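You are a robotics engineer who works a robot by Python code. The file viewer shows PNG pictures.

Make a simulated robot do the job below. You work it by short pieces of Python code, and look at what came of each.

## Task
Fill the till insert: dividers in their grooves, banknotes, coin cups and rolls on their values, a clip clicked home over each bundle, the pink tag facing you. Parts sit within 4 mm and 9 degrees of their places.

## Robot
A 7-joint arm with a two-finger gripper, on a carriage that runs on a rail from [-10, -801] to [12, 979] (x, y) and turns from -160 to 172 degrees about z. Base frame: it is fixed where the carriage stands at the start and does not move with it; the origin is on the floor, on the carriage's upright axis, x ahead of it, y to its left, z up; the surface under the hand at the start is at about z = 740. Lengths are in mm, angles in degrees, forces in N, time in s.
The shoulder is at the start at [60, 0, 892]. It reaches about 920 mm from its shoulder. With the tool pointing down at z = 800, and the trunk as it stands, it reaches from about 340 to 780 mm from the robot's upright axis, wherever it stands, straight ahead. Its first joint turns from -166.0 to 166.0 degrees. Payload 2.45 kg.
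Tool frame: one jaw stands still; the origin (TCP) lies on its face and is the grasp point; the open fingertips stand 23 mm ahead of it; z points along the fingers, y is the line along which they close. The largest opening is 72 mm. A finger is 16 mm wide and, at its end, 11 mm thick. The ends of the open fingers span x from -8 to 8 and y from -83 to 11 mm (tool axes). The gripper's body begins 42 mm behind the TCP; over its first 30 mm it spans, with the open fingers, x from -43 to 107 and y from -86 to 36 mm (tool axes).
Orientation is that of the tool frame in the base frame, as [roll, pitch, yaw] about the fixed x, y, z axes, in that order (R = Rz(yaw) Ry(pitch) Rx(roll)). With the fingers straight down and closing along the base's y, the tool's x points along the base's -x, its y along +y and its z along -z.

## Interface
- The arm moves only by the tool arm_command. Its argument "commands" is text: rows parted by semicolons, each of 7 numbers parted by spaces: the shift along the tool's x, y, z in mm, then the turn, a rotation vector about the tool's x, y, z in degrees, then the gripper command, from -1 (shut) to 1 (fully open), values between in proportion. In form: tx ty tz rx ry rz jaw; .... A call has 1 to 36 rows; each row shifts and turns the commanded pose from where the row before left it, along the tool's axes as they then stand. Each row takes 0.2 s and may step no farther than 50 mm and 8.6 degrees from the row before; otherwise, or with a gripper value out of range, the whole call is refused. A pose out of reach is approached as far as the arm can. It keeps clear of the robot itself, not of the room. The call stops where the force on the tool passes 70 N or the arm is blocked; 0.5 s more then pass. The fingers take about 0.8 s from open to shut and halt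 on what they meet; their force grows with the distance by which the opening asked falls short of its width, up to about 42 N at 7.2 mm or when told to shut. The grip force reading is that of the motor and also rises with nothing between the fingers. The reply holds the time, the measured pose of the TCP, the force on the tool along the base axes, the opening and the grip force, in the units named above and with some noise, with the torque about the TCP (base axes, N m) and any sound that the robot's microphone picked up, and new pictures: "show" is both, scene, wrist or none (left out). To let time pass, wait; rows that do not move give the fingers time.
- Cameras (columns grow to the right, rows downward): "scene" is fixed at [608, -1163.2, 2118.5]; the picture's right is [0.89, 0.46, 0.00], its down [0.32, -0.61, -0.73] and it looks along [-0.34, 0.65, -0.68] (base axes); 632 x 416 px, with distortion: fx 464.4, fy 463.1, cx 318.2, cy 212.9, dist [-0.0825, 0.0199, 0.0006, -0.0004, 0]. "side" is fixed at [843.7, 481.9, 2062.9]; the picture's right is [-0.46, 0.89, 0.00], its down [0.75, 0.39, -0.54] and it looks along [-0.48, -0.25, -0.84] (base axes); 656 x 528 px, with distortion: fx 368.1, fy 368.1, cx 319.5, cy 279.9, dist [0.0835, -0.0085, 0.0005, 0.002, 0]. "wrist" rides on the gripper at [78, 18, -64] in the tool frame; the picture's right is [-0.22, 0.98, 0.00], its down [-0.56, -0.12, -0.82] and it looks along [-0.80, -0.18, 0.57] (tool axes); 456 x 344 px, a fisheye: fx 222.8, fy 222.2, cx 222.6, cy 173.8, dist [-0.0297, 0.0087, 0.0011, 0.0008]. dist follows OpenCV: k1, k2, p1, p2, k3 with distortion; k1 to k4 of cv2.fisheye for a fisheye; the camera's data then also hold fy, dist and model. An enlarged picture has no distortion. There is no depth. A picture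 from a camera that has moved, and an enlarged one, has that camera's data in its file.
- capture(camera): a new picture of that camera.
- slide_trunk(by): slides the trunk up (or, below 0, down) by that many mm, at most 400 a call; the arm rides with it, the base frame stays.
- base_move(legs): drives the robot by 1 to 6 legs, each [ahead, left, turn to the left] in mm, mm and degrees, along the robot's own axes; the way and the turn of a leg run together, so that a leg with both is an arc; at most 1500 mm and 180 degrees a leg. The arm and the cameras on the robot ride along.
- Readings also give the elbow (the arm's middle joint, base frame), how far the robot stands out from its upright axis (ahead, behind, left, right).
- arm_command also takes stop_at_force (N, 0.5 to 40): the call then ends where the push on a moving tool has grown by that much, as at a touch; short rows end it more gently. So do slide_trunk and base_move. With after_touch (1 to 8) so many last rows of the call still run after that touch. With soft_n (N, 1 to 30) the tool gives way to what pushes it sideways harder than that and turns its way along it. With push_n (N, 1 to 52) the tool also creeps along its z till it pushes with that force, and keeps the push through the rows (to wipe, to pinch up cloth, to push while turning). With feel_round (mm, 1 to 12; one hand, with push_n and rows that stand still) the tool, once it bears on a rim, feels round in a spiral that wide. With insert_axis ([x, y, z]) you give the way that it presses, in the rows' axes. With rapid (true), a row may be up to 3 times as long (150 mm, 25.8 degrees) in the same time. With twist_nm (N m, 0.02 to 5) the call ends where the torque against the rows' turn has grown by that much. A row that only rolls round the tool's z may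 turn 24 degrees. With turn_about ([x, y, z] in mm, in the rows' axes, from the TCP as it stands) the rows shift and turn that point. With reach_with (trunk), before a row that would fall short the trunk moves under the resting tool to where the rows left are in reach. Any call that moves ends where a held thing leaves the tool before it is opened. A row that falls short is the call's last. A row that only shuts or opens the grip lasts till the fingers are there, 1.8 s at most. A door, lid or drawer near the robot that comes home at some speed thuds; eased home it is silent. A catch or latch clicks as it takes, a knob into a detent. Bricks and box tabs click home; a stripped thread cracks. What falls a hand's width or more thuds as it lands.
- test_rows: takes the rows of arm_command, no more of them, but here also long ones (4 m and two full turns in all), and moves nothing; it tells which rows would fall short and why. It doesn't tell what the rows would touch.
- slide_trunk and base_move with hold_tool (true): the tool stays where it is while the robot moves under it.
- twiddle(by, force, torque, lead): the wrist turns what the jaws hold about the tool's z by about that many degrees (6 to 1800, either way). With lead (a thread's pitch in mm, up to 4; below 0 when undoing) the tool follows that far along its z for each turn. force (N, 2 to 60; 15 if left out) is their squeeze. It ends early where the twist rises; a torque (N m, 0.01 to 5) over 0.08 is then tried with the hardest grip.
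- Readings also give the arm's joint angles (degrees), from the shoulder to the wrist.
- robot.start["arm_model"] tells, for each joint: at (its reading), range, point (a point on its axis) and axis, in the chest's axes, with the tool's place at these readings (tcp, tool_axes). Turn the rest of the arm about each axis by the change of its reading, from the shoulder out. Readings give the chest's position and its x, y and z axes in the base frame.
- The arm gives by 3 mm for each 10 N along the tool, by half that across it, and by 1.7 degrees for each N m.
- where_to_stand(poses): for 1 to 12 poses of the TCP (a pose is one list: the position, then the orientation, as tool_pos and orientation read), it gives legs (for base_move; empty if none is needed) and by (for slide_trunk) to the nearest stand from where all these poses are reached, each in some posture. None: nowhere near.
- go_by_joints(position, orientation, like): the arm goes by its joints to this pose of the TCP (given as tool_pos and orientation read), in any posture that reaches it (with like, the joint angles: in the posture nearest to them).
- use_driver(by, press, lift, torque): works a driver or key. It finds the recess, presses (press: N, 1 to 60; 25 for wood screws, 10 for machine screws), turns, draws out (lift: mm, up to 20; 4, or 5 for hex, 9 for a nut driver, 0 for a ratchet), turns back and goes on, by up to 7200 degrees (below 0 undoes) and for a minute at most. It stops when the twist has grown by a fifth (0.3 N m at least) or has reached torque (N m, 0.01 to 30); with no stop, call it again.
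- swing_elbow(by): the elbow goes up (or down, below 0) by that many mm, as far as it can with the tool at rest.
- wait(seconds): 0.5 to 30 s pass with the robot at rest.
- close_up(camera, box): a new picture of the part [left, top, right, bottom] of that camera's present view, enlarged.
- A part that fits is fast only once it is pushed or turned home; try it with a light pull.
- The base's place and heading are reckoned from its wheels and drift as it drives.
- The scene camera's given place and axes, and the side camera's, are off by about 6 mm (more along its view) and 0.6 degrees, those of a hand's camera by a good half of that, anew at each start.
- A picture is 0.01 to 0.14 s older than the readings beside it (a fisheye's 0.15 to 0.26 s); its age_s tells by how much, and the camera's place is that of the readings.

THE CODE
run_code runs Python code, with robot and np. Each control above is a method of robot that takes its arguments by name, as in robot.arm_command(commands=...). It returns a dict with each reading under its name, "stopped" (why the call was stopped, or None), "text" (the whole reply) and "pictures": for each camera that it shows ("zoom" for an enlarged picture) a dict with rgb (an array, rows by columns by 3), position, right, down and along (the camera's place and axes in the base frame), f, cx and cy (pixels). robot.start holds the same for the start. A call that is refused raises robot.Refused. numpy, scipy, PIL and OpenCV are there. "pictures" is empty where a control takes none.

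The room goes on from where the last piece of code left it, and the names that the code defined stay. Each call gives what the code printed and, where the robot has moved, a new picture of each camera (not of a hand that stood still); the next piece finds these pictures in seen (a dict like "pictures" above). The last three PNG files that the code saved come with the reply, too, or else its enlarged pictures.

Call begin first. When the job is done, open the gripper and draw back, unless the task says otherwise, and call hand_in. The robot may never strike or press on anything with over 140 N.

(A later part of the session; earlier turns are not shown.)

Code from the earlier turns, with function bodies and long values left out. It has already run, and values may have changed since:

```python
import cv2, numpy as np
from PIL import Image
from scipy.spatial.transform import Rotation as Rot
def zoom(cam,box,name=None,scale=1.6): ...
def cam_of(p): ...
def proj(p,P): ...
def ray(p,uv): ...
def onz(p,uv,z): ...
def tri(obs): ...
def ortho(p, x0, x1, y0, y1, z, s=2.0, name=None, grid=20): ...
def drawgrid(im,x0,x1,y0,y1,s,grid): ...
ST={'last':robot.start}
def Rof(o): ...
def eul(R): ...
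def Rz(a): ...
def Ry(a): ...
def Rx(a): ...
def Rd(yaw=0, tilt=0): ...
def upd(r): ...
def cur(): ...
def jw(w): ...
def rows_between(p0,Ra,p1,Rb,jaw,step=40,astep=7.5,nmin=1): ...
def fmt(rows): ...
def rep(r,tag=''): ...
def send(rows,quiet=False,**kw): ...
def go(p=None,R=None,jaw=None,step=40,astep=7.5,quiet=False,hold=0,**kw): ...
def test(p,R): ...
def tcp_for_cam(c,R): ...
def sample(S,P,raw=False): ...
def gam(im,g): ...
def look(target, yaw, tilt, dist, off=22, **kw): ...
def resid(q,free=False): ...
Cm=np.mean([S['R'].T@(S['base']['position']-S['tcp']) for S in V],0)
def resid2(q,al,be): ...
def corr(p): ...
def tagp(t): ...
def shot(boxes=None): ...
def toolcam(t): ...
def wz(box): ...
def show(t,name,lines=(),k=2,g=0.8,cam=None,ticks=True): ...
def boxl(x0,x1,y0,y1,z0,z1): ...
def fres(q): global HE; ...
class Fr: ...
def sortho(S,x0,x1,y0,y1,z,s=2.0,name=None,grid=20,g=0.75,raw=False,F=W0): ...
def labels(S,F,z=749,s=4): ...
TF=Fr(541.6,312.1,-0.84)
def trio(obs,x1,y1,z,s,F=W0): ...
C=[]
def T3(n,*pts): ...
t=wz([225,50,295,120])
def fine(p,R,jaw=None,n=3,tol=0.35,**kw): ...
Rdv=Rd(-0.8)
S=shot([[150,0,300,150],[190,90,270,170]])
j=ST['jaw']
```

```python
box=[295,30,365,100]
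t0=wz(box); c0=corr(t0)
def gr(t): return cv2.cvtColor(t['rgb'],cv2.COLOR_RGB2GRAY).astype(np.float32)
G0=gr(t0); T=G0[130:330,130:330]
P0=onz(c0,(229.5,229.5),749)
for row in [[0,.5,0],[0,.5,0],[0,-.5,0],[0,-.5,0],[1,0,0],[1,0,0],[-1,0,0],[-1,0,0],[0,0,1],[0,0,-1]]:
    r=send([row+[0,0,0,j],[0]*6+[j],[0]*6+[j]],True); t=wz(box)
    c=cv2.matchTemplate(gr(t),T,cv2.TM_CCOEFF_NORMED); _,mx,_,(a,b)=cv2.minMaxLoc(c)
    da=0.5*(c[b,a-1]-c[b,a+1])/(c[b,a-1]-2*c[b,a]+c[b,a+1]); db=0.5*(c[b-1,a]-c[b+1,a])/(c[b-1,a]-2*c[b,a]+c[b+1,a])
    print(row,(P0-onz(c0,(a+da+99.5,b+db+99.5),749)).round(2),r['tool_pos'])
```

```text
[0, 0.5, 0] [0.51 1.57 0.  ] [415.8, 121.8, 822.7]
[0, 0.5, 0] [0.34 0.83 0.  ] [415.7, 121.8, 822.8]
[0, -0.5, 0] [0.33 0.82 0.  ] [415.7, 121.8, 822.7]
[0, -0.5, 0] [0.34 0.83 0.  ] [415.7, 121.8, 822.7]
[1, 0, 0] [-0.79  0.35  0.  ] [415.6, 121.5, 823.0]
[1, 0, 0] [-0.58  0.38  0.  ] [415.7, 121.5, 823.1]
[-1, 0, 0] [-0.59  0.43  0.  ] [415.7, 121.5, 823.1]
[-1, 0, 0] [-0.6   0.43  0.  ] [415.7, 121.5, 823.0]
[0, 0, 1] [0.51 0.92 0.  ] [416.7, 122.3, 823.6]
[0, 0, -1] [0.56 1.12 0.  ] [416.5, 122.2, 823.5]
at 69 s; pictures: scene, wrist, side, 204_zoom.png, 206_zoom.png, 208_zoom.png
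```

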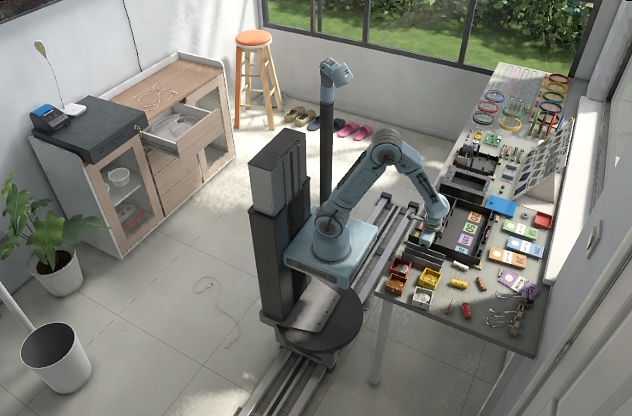

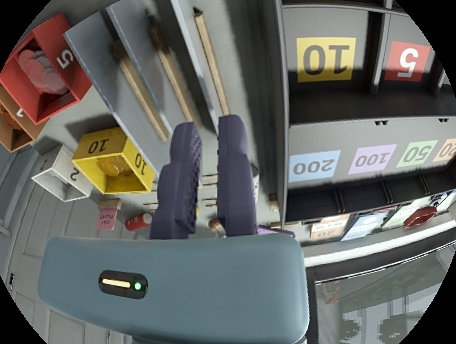

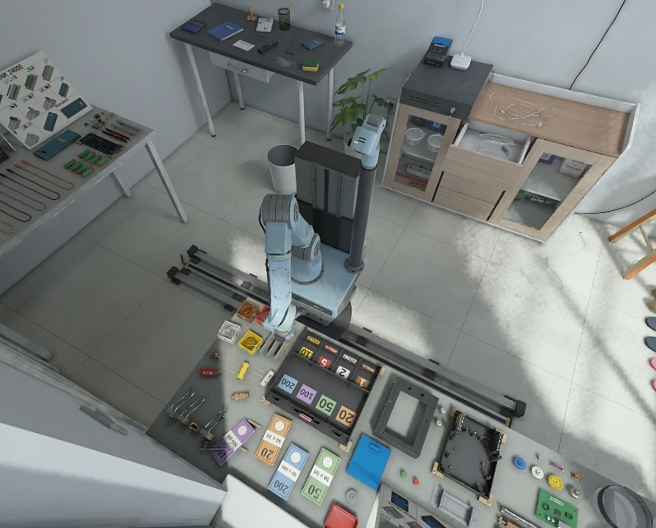

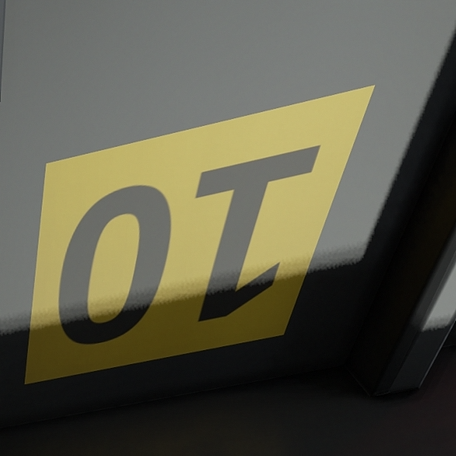

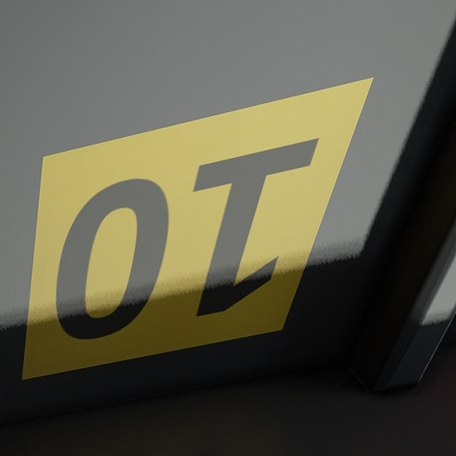

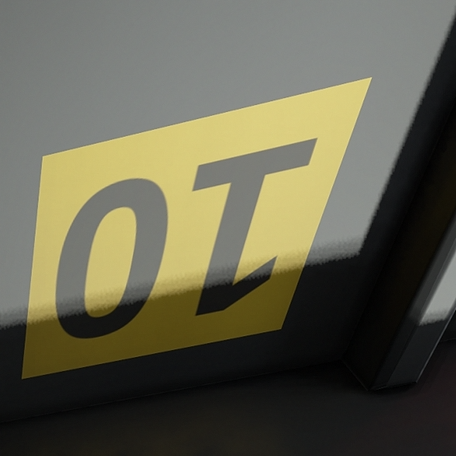

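```python
ST['p'],ST['R']=cur()
def resync(): ST['p'],ST['R']=cur()
def send(rows,quiet=False,**kw):
    r=upd(robot.arm_command(commands=fmt(rows),**kw))
    ST['jaw']=rows[-1][6]
    p,R=ST['p'].copy(),ST['R'].copy(); L=0
    for w in rows:
        p=p+R@np.array(w[:3]); R=R@Rot.from_rotvec(w[3:6],degrees=True).as_matrix(); L+=np.linalg.norm(w[:3])+2*np.linalg.norm(w[3:6])
    q,Q=cur(); F=np.linalg.norm(r['contact_force'])
    if r['stopped'] or any(k in kw for k in('push_n','soft_n','turn_about')) or (np.linalg.norm(q-p)>5 and F<5): p,R=q,Q
    elif L>3 and F<4.5:
        g=0.3; p=p+g*(q-p); R=R@Rot.from_rotvec(g*Rot.from_matrix(R.T@Q).as_rotvec()).as_matrix()
    ST['p'],ST['R']=p,R
    if not quiet or r['stopped'] or 'sound' in r['text'].lower(): rep(r)
    return r
def go(p=None,R=None,jaw=None,step=40,astep=7.5,quiet=False,hold=0,**kw):
    p0,Ra=ST['p'],ST['R']
    p=p0 if p is None else np.array(p,float); R=Ra if R is None else R
    jaw=ST['jaw'] if jaw is None else jaw
    rows=rows_between(p0,Ra,p,R,jaw,step,astep)+[[0]*6+[jaw]]*hold
    while len(rows)>36:
        r=send(rows[:36],True,**kw); rows=rows[36:]
        if r['stopped']: return r
    return send(rows,quiet,**kw)
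def by(d,**kw): return go(ST['p']+np.array(d,float),**kw)
def grip(w,quiet=False,n=2): return send([[0]*6+[jw(w)]]*n,quiet)
def rep(r,tag=''):
    print(tag,'pos',r['tool_pos'],'ori',r['orientation'],'F',r.get('mean force',r['contact_force']),'T',r['ft_torque'],'w',r['gripper_width'],'gf',r['gripper_force'],'stop',r['stopped'])
    ex=[l for l in r['text'].split('\n') if not any(l.startswith(k) for k in ('time_s','tool_pos','orientation','contact_force','ft_torque','gripper_','joint angles','elbow','trunk travel','robot x','stands out','chest ','at ','mean force','joints allow'))]
    if ex: print('   ',' | '.join(ex))
r=go([417.3,121.5,792],Rdv,step=10,stop_at_force=5)
r=go([417.3,118.3,792],Rdv,hold=2)
r=grip(0,n=3)
t=wz([170,60,290,180]); show(t,'a.png')
```

```text
pos [418.1, 120.8, 791.2] ori [179.7, 0.0, 179.2] F [-0.1, -0.1, 0.4] T [-0.03, 0.01, -0.02] w 11.5 gf 0.1 stop None
 pos [418.3, 117.3, 790.8] ori [179.7, 0.0, 179.2] F [-0.11, -0.01, 0.05] T [0.0, 0.01, -0.03] w 11.5 gf 0.1 stop None
 pos [416.6, 115.7, 790.9] ori [-179.9, -0.1, 179.2] F [-0.51, -2.93, 0.45] T [-0.22, -0.02, 0.02] w 3.3 gf 38.0 stop None
at 72 s; pictures: scene, wrist, side, a.png
```

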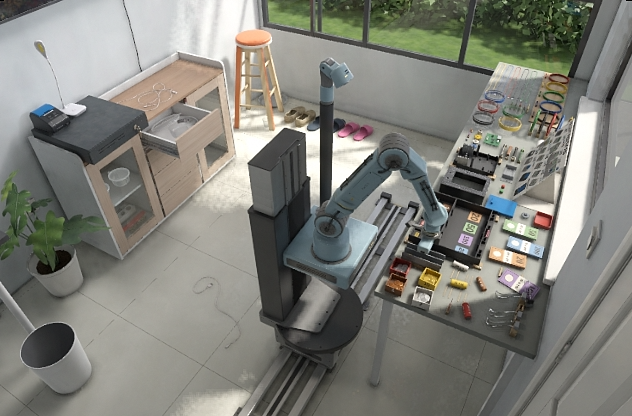

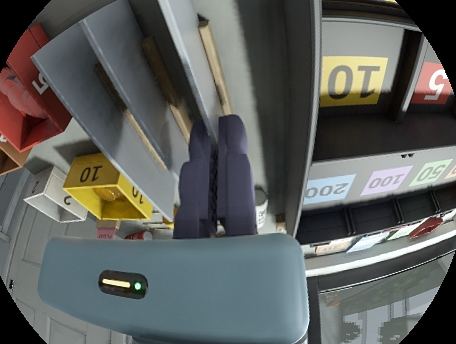

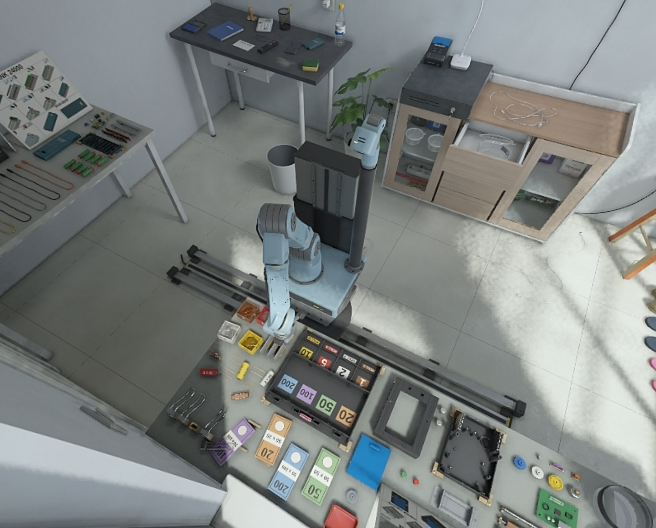

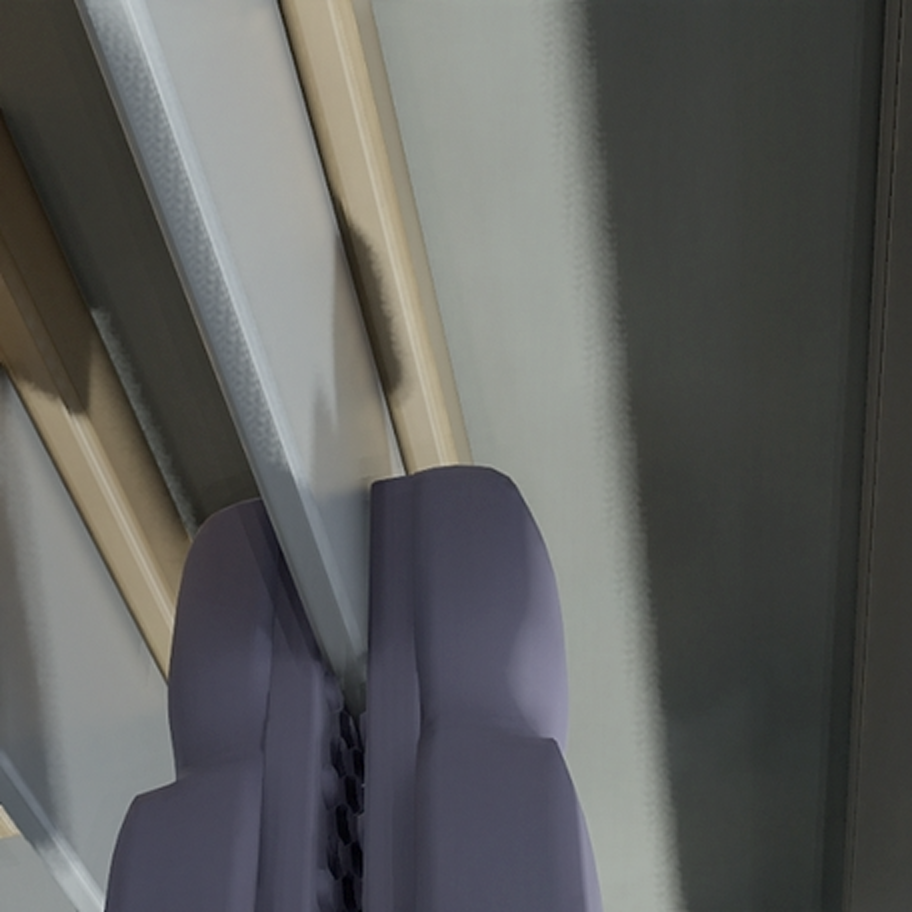

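```python
r=by([0,-0.7,25],step=6,stop_at_force=12)
r=by([0,0,60],step=20,hold=2)
Rt=Rd(TF.a)
def divpose(v,z): return TF.w([-19,v+1.6,z])
r=go(divpose(77,880),Rt,quiet=True)
r=go(divpose(77,845),Rt,step=10,hold=2)
S=shot([[100,0,360,200],[170,0,290,120]])
print(cam_of(S['tiles'][0]))
show(S['tiles'][0],'a.png',g=0.65)
sortho(S,-115,-30,40,120,782,10,'b.png',10,F=TF,g=0.6)
```

```text
pos [416.2, 117.2, 817.3] ori [179.7, 0.0, 179.2] F [-0.8, 0.1, 0.1] T [0.02, 0.03, 0.0] w 2.5 gf 38.4 stop None
 pos [416.2, 116.9, 876.7] ori [179.7, 0.0, 179.2] F [-0.38, 0.07, 0.09] T [-0.01, -0.03, 0.0] w 2.5 gf 39.2 stop None
 pos [522.7, 389.7, 843.8] ori [-179.8, 0.2, 179.2] F [0.38, -0.3, -0.64] T [0.01, 0.0, 0.01] w 2.5 gf 38.7 stop None
{'position': array([445.2, 410.6, 905.5]), 'right': array([ 0.2299,  0.9732, -0.0027]), 'down': array([ 0.5544, -0.1287,  0.8222]), 'along': array([ 0.7999, -0.1905, -0.5691]), 'f': 246.9, 'cx': 209.3, 'cy': 367.1, 'age_s': 0.189, 'cam': 'wrist', 'tcp': array([522.7, 389.7, 843.8]), 'R': array([[-0.99989643,  0.01397428,  0.00344155],
       [ 0.0139621 ,  0.99989626, -0.00353905],
       [-0.00349065, -0.00349063, -0.99998782]])}
at 78 s; pictures: scene, wrist, side, a.png, b.png
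```

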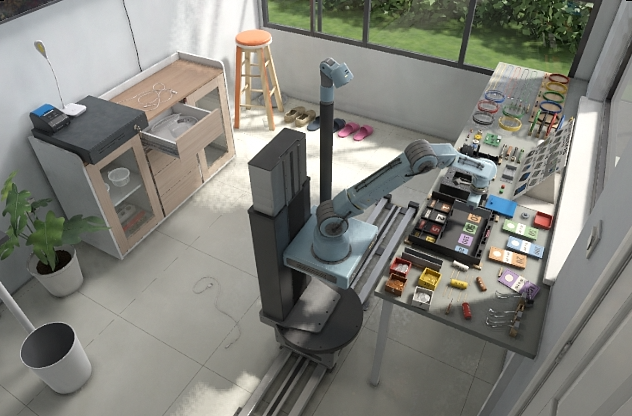

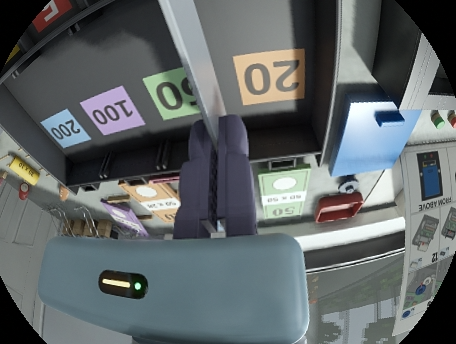

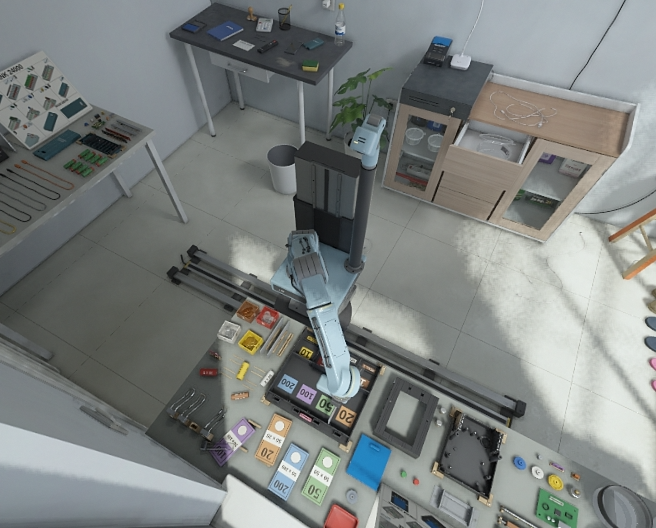

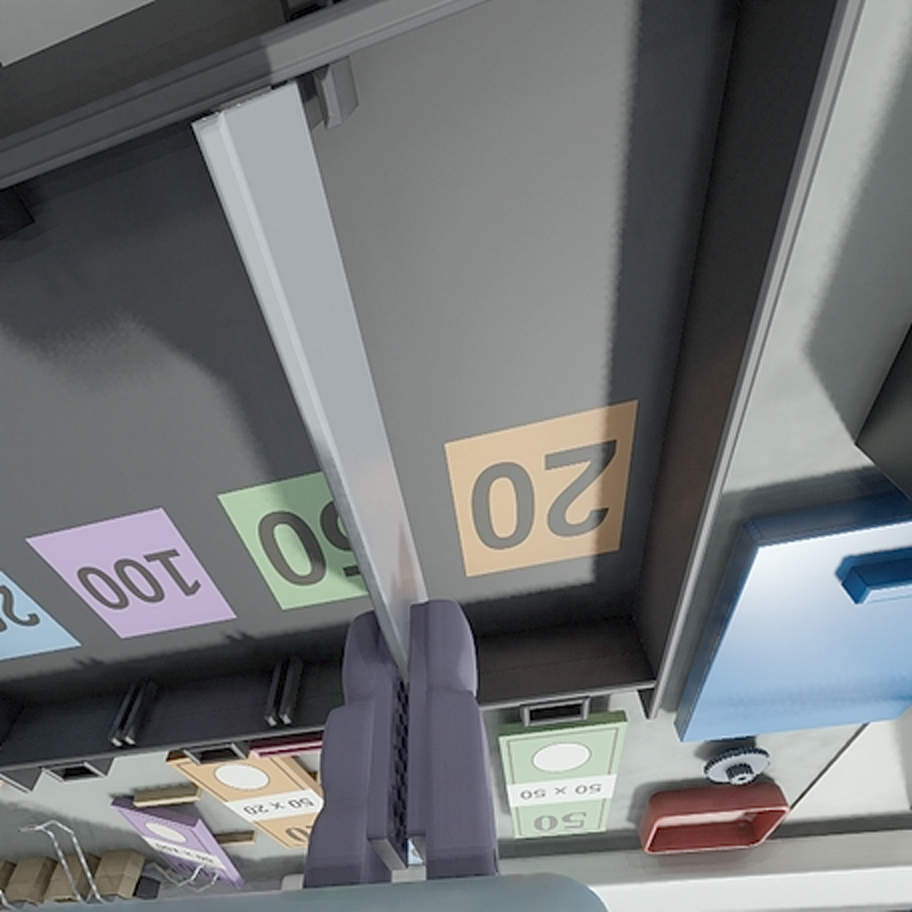

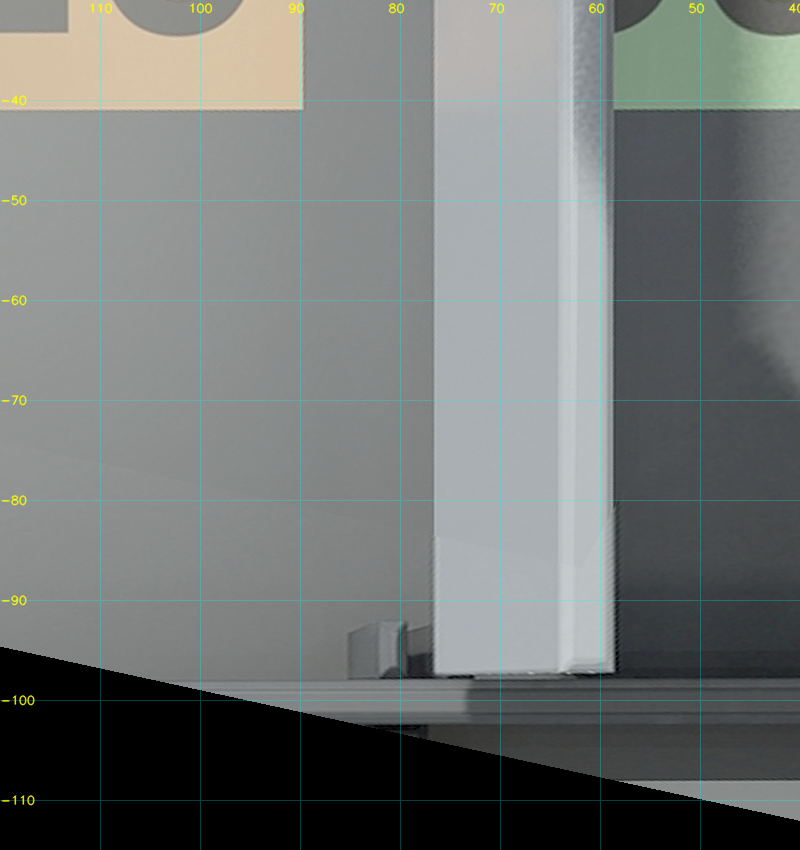

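```python
def onplane(c,uv,axis,val):
    d=ray(c,uv); return c['position']+d*(val-c['position'][axis])/d[axis]
def px(u,v,k=2): return ((u+.5)/k-.5,(v+.5)/k-.5)
tc=toolcam(S['tiles'][0])
for uv in [(297,82),(425,600),(215,112),(408,660)]: print(onplane(tc,px(*uv),1,0).round(1))
print(TF.l(corr(S['base'])['position']))
def divpose(v,z,du=1.2): return TF.w([-19+du,v+1.3,z])
r=go(divpose(77,836),Rt,step=5,hold=2,stop_at_force=3)
S=shot([[170,0,290,120]])
sortho(S,-110,-70,50,100,782,16,'b.png',5,F=TF,g=0.6); print(TF.l(corr(S['base'])['position']))
```

```text
[77.7  0.  54.1]
[-11.6   0.   47.1]
[78.   0.   4.9]
[6.9 0.  7. ]
[-98.40107886  96.24762258 906.61270945]
 pos [524.8, 390.3, 835.8] ori [-179.8, 0.2, 179.2] F [-0.32, -0.12, -0.6] T [-0.04, -0.07, -0.02] w 2.5 gf 38.8 stop None
[-96.35093605  96.27755393 898.91284027]
at 79 s; pictures: scene, wrist, side, b.png
```

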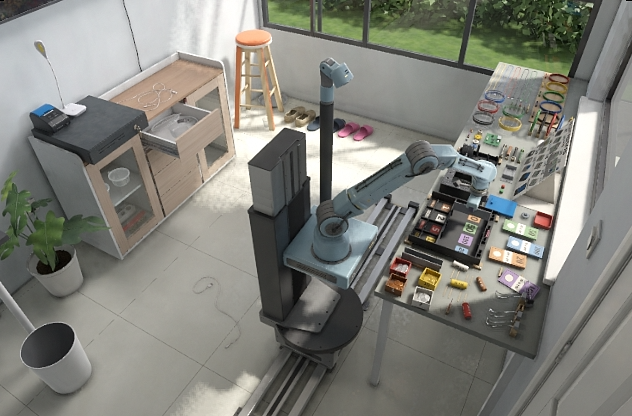

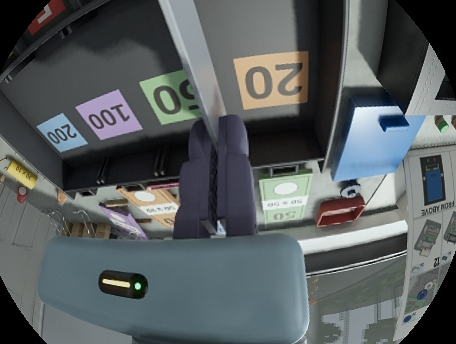

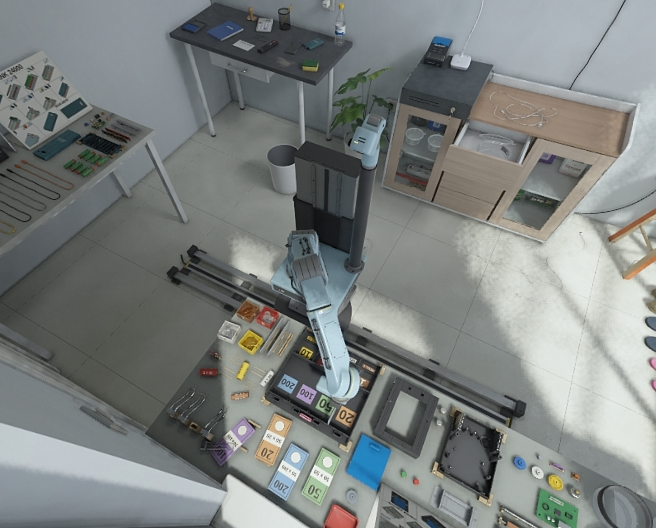

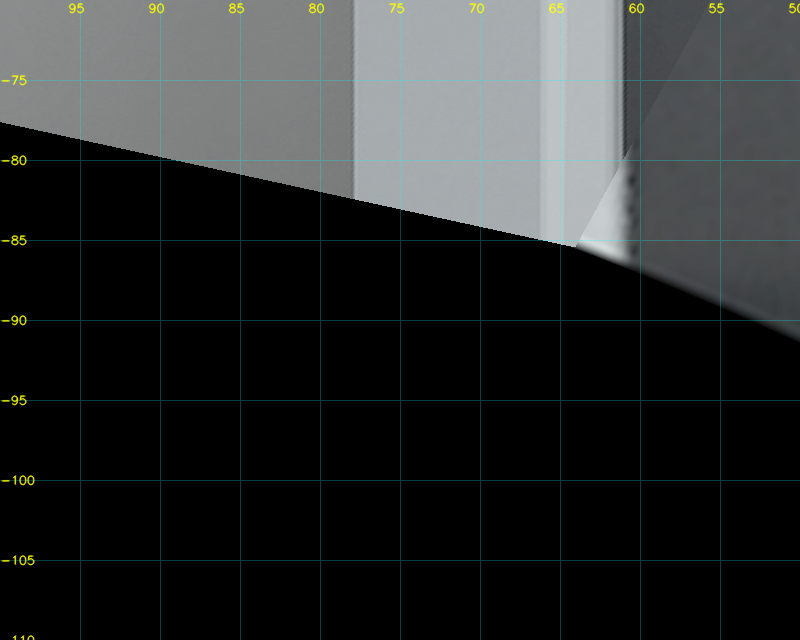

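```python
BN=[110,0,330,110]
S=shot([BN]); a=sortho(S,-110,-70,55,100,782,14,None,5,F=TF,g=0.6)
r=go(divpose(77,822),Rt,step=2,hold=2,stop_at_force=4)
S=shot([BN]); b=sortho(S,-110,-70,55,100,782,14,None,5,F=TF,g=0.6)
Image.fromarray(np.hstack([a,b])).save('a.png')
```

```text
pos [524.3, 390.3, 835.3] ori [-179.8, 0.3, 179.2] F [-0.6, -0.3, 1.2] T [-0.02, -0.01, 0.0] w 2.5 gf 38.9 stop stopped in row 3: the force on the tool changed by as much as was asked; the commanded pose now lies on the row's line, as far along as the tool got
    stopped in row 3: the force on the tool changed by as much as was asked; the commanded pose now lies on the row's line, as far along as the tool got
at 80 s; pictures: scene, wrist, side, a.png
```

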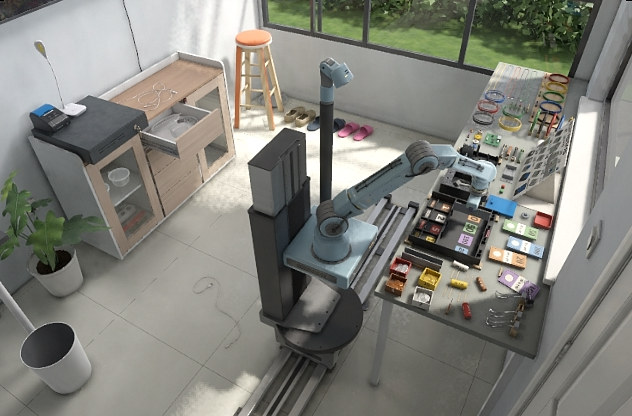

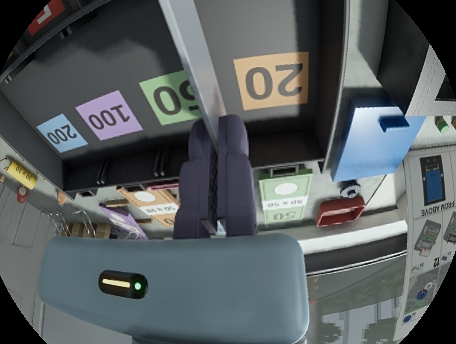

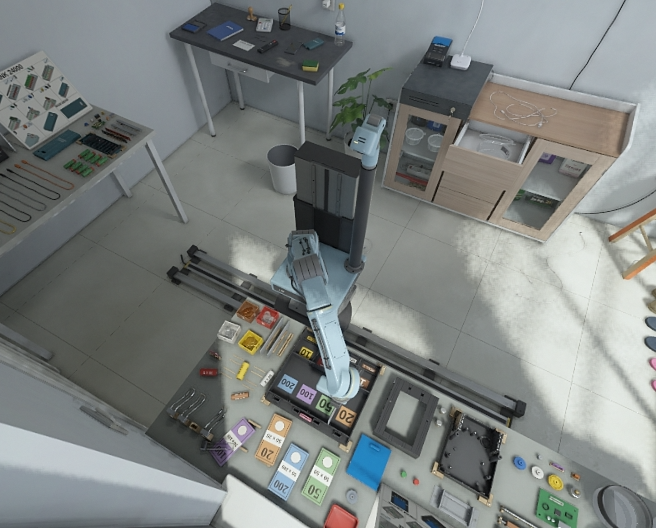

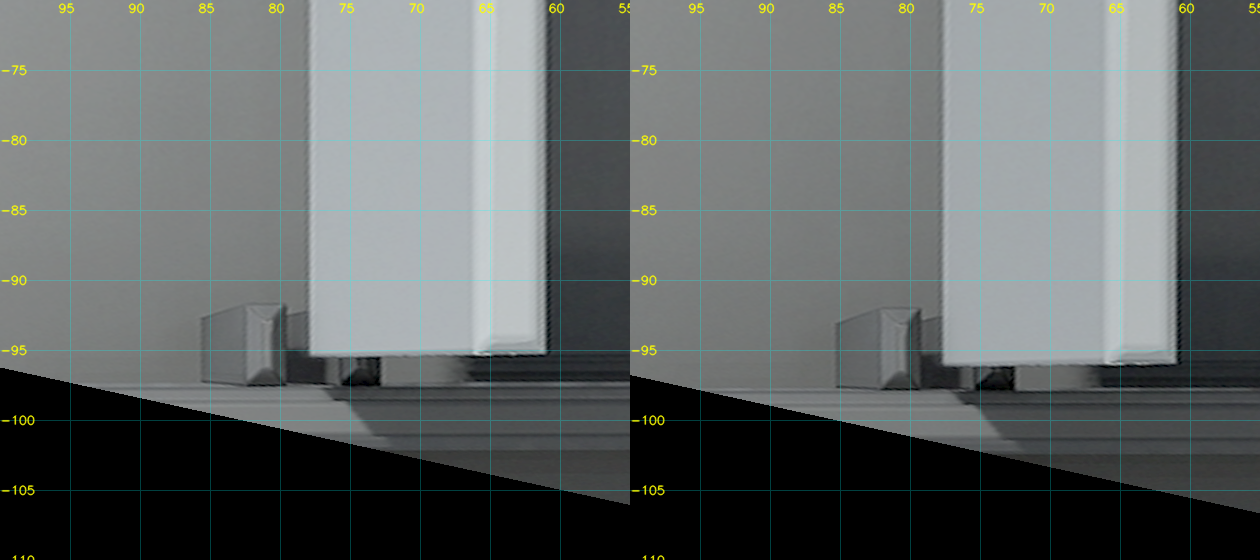

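```python
r=go(divpose(78.2,843),Rt,step=5,quiet=True)
r=go(divpose(78.2,838),Rt,step=2,hold=2)
S=shot([BN]); a=sortho(S,-110,-70,55,100,782,14,None,5,F=TF,g=0.6)
r=go(divpose(78.2,824),Rt,step=2,hold=2,stop_at_force=4)
S=shot([BN]); b=sortho(S,-110,-70,55,100,782,14,None,5,F=TF,g=0.6)
Image.fromarray(np.hstack([a,b])).save('a.png')
```

```text
pos [526.1, 392.3, 838.4] ori [180.0, -0.4, 179.2] F [0.49, -0.13, -0.49] T [0.01, 0.0, -0.01] w 2.5 gf 39.0 stop None
 pos [523.8, 393.2, 836.3] ori [179.9, -0.1, 179.2] F [-1.5, -0.4, 0.2] T [0.02, 0.01, 0.04] w 2.5 gf 39.0 stop stopped in row 4: the force on the tool changed by as much as was asked; the commanded pose now lies on the row's line, as far along as the tool got
    stopped in row 4: the force on the tool changed by as much as was asked; the commanded pose now lies on the row's line, as far along as the tool got
at 83 s; pictures: scene, wrist, side, a.png
```

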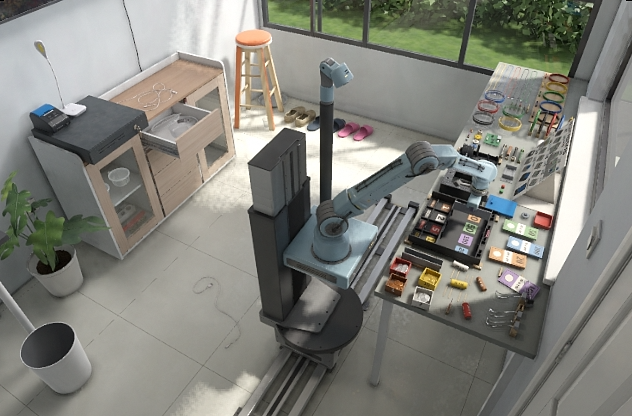

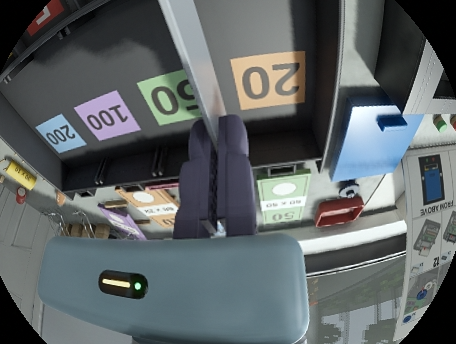

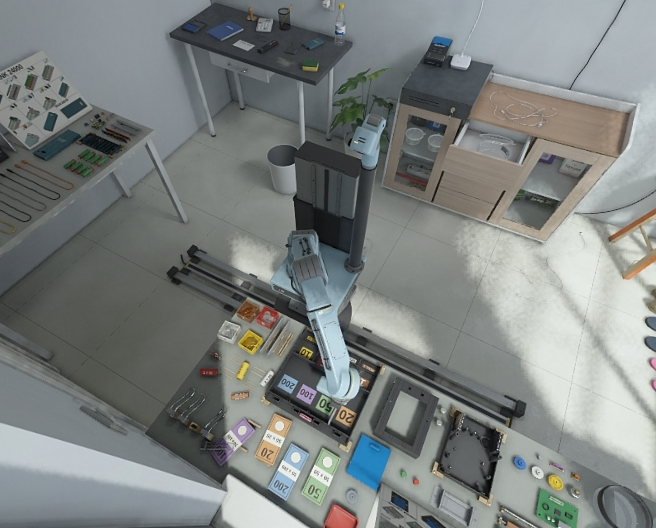

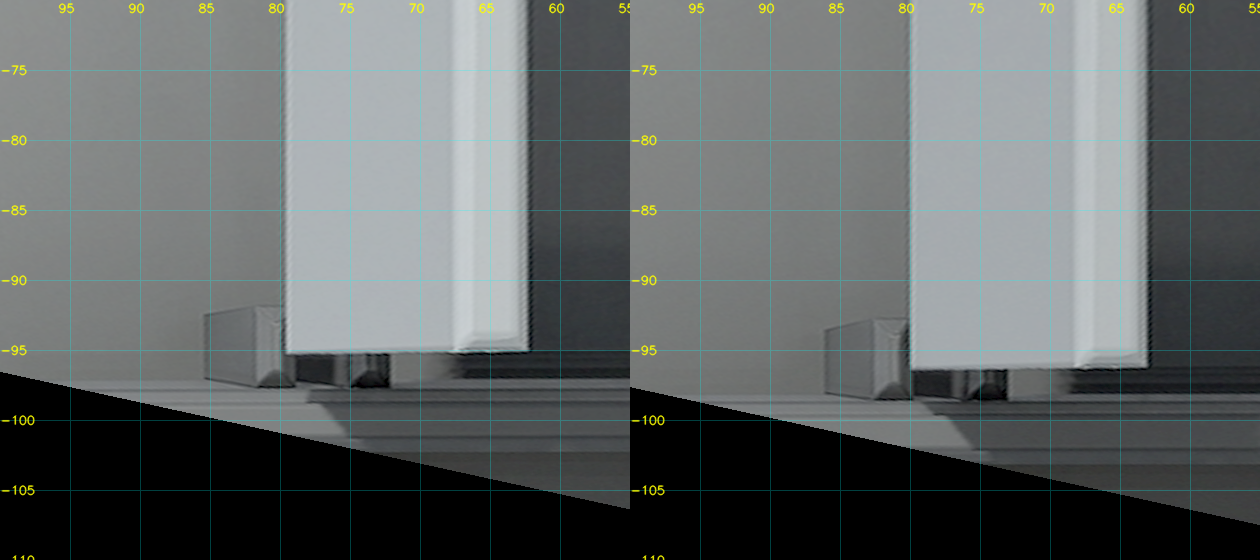

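```python
def ft(n=3):
    rs=[upd(robot.wait(seconds=0.5)) for i in range(n)]
    F=np.mean([r.get('mean force',r['contact_force']) for r in rs],0); T=np.mean([r['ft_torque'] for r in rs],0)
    return F.round(2),T.round(3),rs[-1]['tool_pos']
r=by([0,0,-2],step=1,quiet=True); print(ft())
for i in range(4):
    r=by([0,-0.5,0],quiet=True); print(ft(2))
    if ST['last']['contact_force'][2]<0.5: break
S=shot([BN]); b=sortho(S,-110,-70,55,100,782,14,'a.png',5,F=TF,g=0.6)
```

```text
(array([-2.73,  0.53,  3.7 ]), array([ 0.023, -0.14 ,  0.043]), [523.6, 391.0, 836.0])
(array([-3.02,  0.63,  3.52]), array([ 0.005, -0.11 ,  0.05 ]), [523.6, 391.0, 835.9])
(array([-2.36,  0.87,  2.45]), array([ 0.06 , -0.085,  0.045]), [524.5, 390.4, 837.3])
(array([-4.31,  0.94,  3.06]), array([ 0.04 , -0.055,  0.08 ]), [524.6, 390.3, 837.4])
(array([-2.44,  0.62,  2.1 ]), array([ 0.06 , -0.065,  0.055]), [524.1, 390.0, 835.3])
at 91 s; pictures: scene, wrist, side, a.png
```

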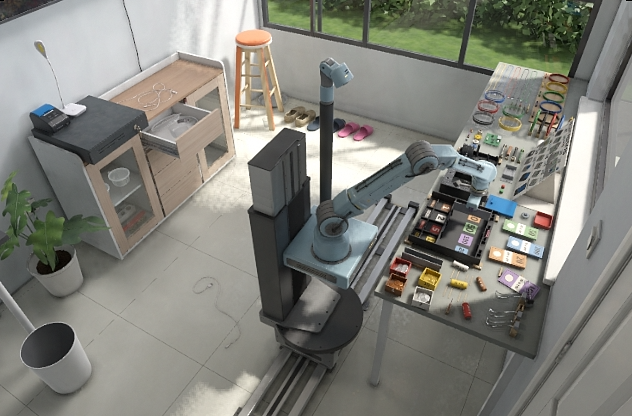

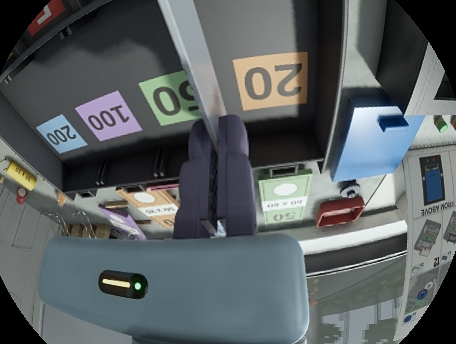

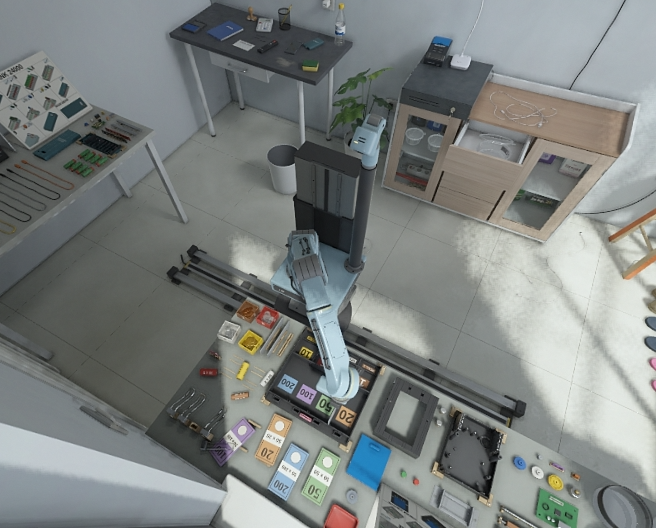

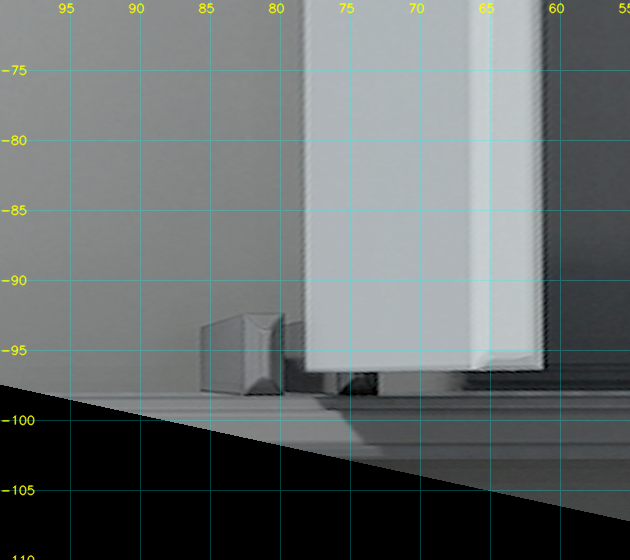

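```python
print(TF.l(ST['p']))
r=by([-1.3,0.4,0],quiet=True); print(ft(2))
r=by([0,0,-8],step=1.5,stop_at_force=5,hold=1); print(ft(2))
S=shot([BN]); b=sortho(S,-110,-70,55,100,782,14,'a.png',5,F=TF,g=0.6)
```

```text
[-18.95771211  78.83054707 834.3       ]
(array([-1.25,  0.65,  2.42]), array([ 0.01 , -0.085,  0.03 ]), [523.9, 390.0, 835.0])
 pos [523.8, 390.3, 827.7] ori [-180.0, -0.3, 179.2] F [-2.8, -0.6, 0.9] T [-0.05, 0.07, 0.02] w 2.5 gf 38.9 stop None
(array([-2.68, -0.73,  0.56]), array([-0.045,  0.085, -0.01 ]), [523.8, 390.4, 827.6])
at 95 s; pictures: scene, wrist, side, a.png
```

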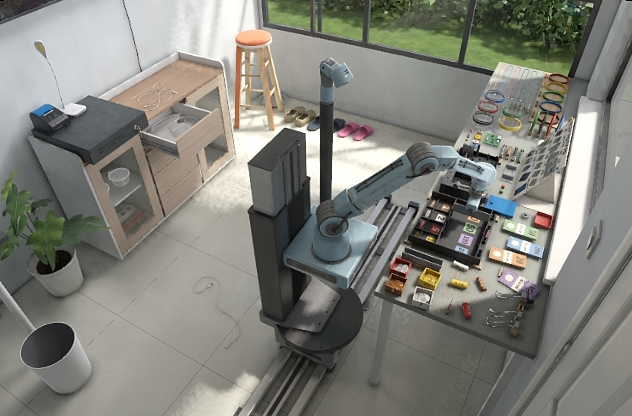

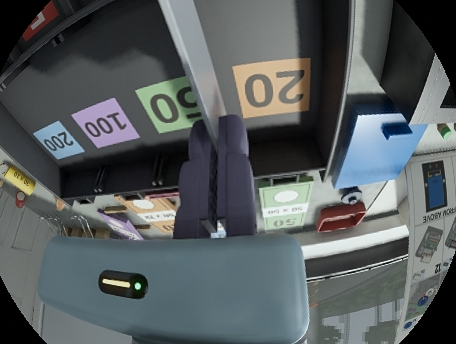

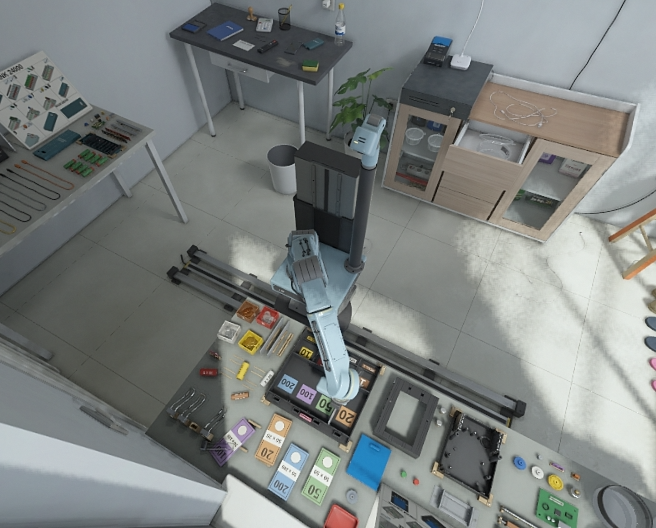

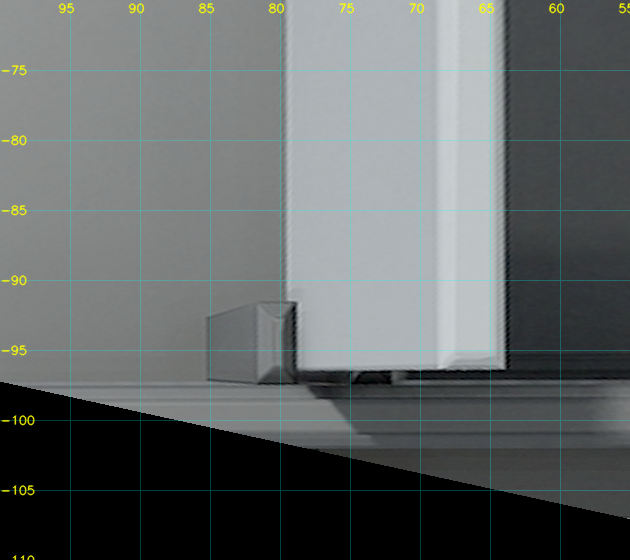

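```python
r=by([-0.8,-0.2,-36],step=3,stop_at_force=8); print(ft(2))
```

```text
pos [523.5, 388.9, 798.9] ori [180.0, -0.1, 179.2] F [1.1, -0.4, 0.2] T [0.01, -0.05, -0.03] w 2.5 gf 39.3 stop stopped in row 13: the force on the tool changed by as much as was asked; the commanded pose now lies on the row's line, as far along as the tool got
    stopped in row 13: the force on the tool changed by as much as was asked; the commanded pose now lies on the row's line, as far along as the tool got
(array([0.  , 0.1 , 0.38]), array([-0.03, -0.04,  0.  ]), [523.5, 388.9, 799.0])
at 99 s; pictures: scene, wrist, side
```

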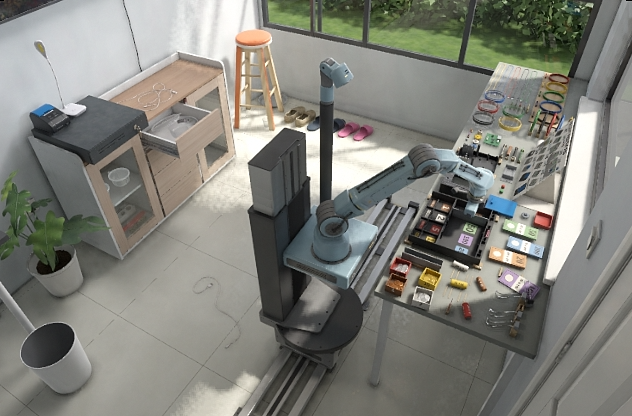

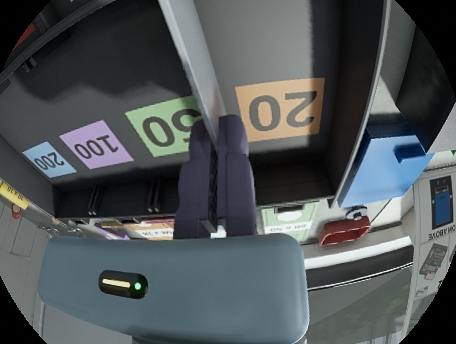

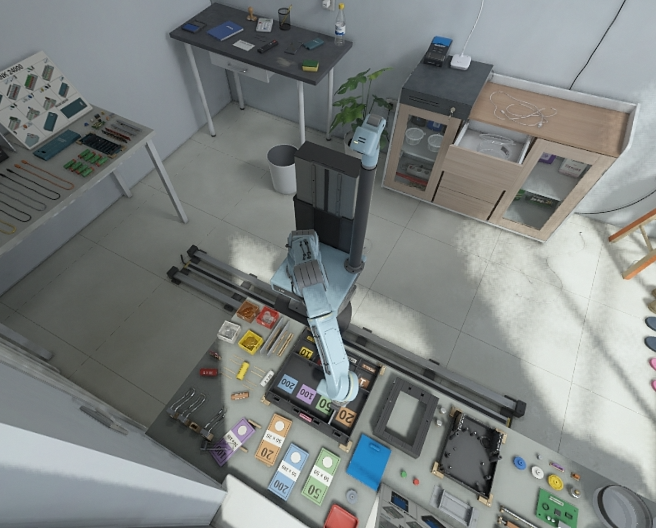

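```python
grip(12,n=3); by([0,2.5,0],quiet=True); by([0,0,70],step=15)
S=shot([[100,0,360,200]]); show(S['tiles'][0],'a.png',g=0.65)
def pickdiv(x,y):
    go([x,y+5,870],Rdv,jw(12),quiet=True)
    go([x,y+5,825],Rdv,step=15,quiet=True)
    r=go([x,y+5,792],Rdv,step=8,stop_at_force=5,quiet=True)
    if r['stopped']: return False
    go([x,y+1.3,792],Rdv,hold=2)
    r=grip(0,n=3)
    r=by([0,0,25],step=6,stop_at_force=12)
    if r['stopped']: return False
    by([0,0,60],step=20,quiet=True); return True
if pickdiv(417.0,86.8):
    go(divpose(0,880,0),Rt,quiet=True)
    r=go(divpose(0.3,839,-0.3),Rt,step=6,hold=2)
    S=shot([BN]); b=sortho(S,-110,-70,-22,23,782,14,'b.png',5,F=TF,g=0.6)
```

```text
pos [523.5, 389.3, 799.0] ori [179.9, -0.1, 179.2] F [0.19, 0.92, 0.14] T [0.02, -0.03, 0.01] w 12.1 gf 0.1 stop None
 pos [523.6, 392.5, 870.1] ori [180.0, -0.1, 179.2] F [-0.3, 0.1, -0.5] T [-0.01, 0.02, -0.05] w 12.1 gf 0.1 stop None
 pos [417.2, 89.1, 791.9] ori [179.9, -0.1, 179.2] F [0.21, -0.03, 0.02] T [0.0, 0.02, 0.02] w 12.1 gf 0.0 stop None
 pos [416.5, 86.9, 791.3] ori [-179.5, -0.1, 179.2] F [0.23, -5.4, 0.26] T [-0.32, -0.01, 0.05] w 3.2 gf 38.5 stop None
 pos [416.3, 89.3, 816.8] ori [-180.0, -0.2, 179.2] F [0.2, 0.1, -0.7] T [0.0, -0.01, 0.03] w 2.8 gf 38.6 stop None
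 pos [522.9, 313.8, 839.5] ori [-179.9, -0.2, 179.2] F [0.15, -0.21, -0.31] T [0.01, 0.04, 0.05] w 2.8 gf 38.7 stop None
at 115 s; pictures: scene, wrist, side, a.png, b.png
```

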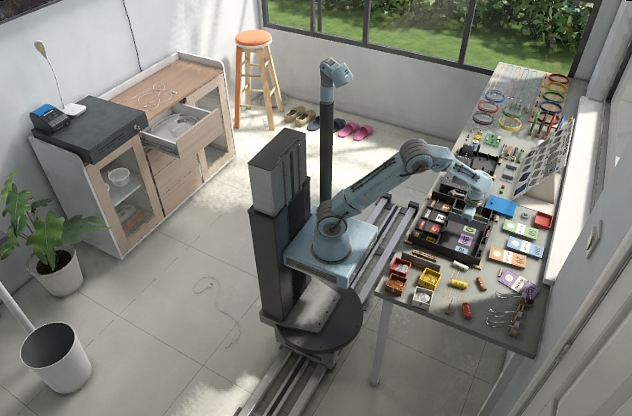

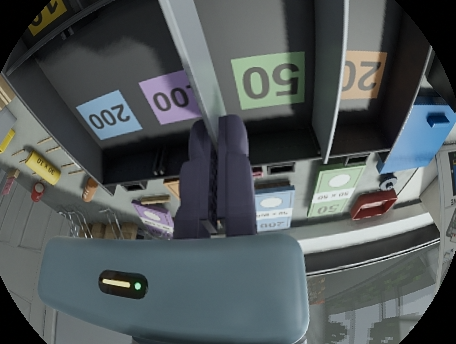

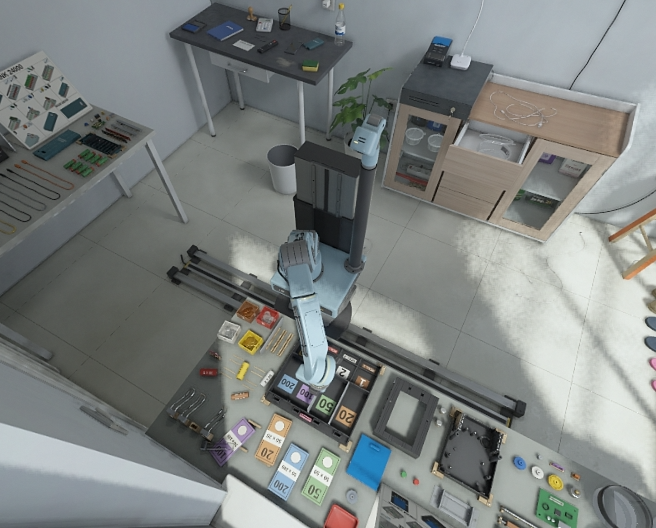

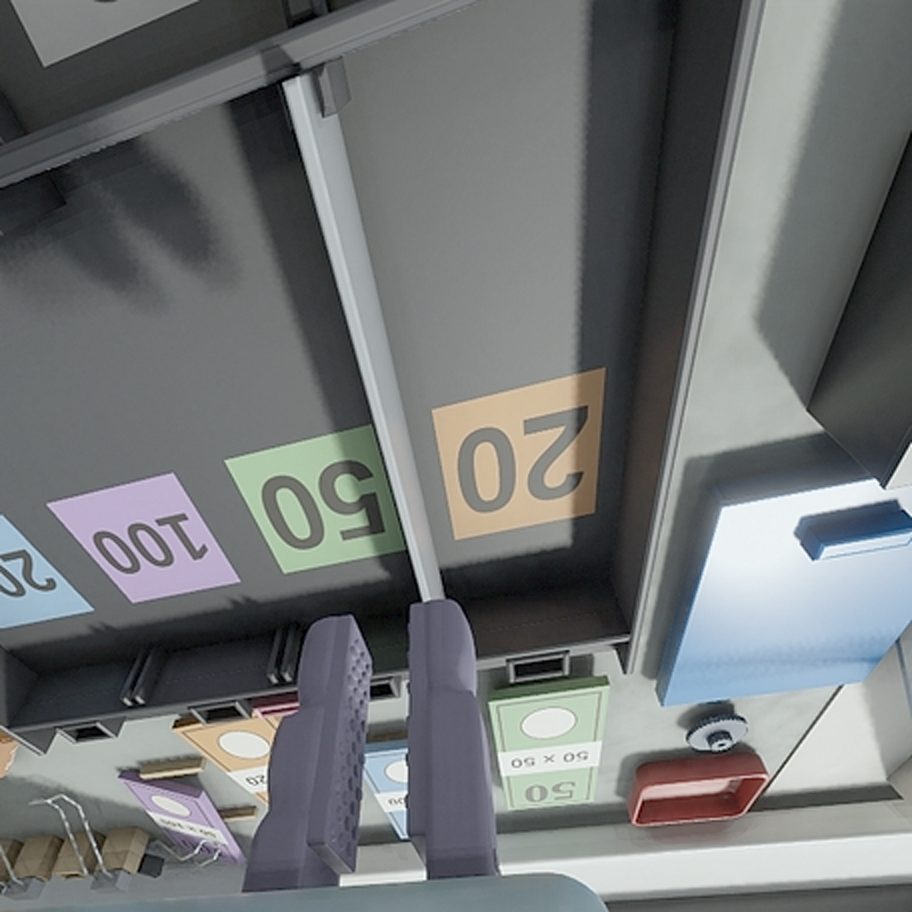

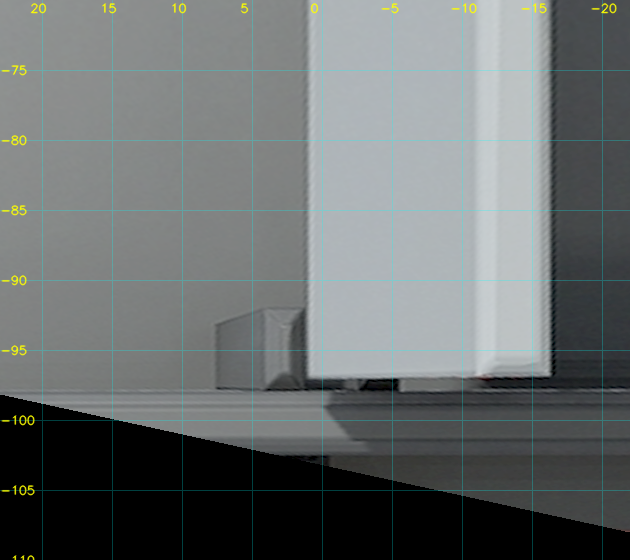

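```python
r=by([0,-1.1,-3],step=2,quiet=True)
r=by([0,0,-12],step=1.5,stop_at_force=5,hold=1); print(ft(2))
S=shot([BN]); b=sortho(S,-110,-70,-22,23,782,14,'b.png',5,F=TF,g=0.6)
```

```text
pos [523.3, 312.3, 835.9] ori [179.9, 0.1, 179.2] F [-1.9, 1.7, 1.4] T [0.05, -0.05, 0.0] w 2.8 gf 38.8 stop stopped in row 3: the force on the tool changed by as much as was asked; the commanded pose now lies on the row's line, as far along as the tool got
    stopped in row 3: the force on the tool changed by as much as was asked; the commanded pose now lies on the row's line, as far along as the tool got
(array([-1.84,  0.52,  1.59]), array([ 0.035, -0.045,  0.015]), [523.3, 312.2, 835.9])
at 118 s; pictures: scene, wrist, side, b.png
```

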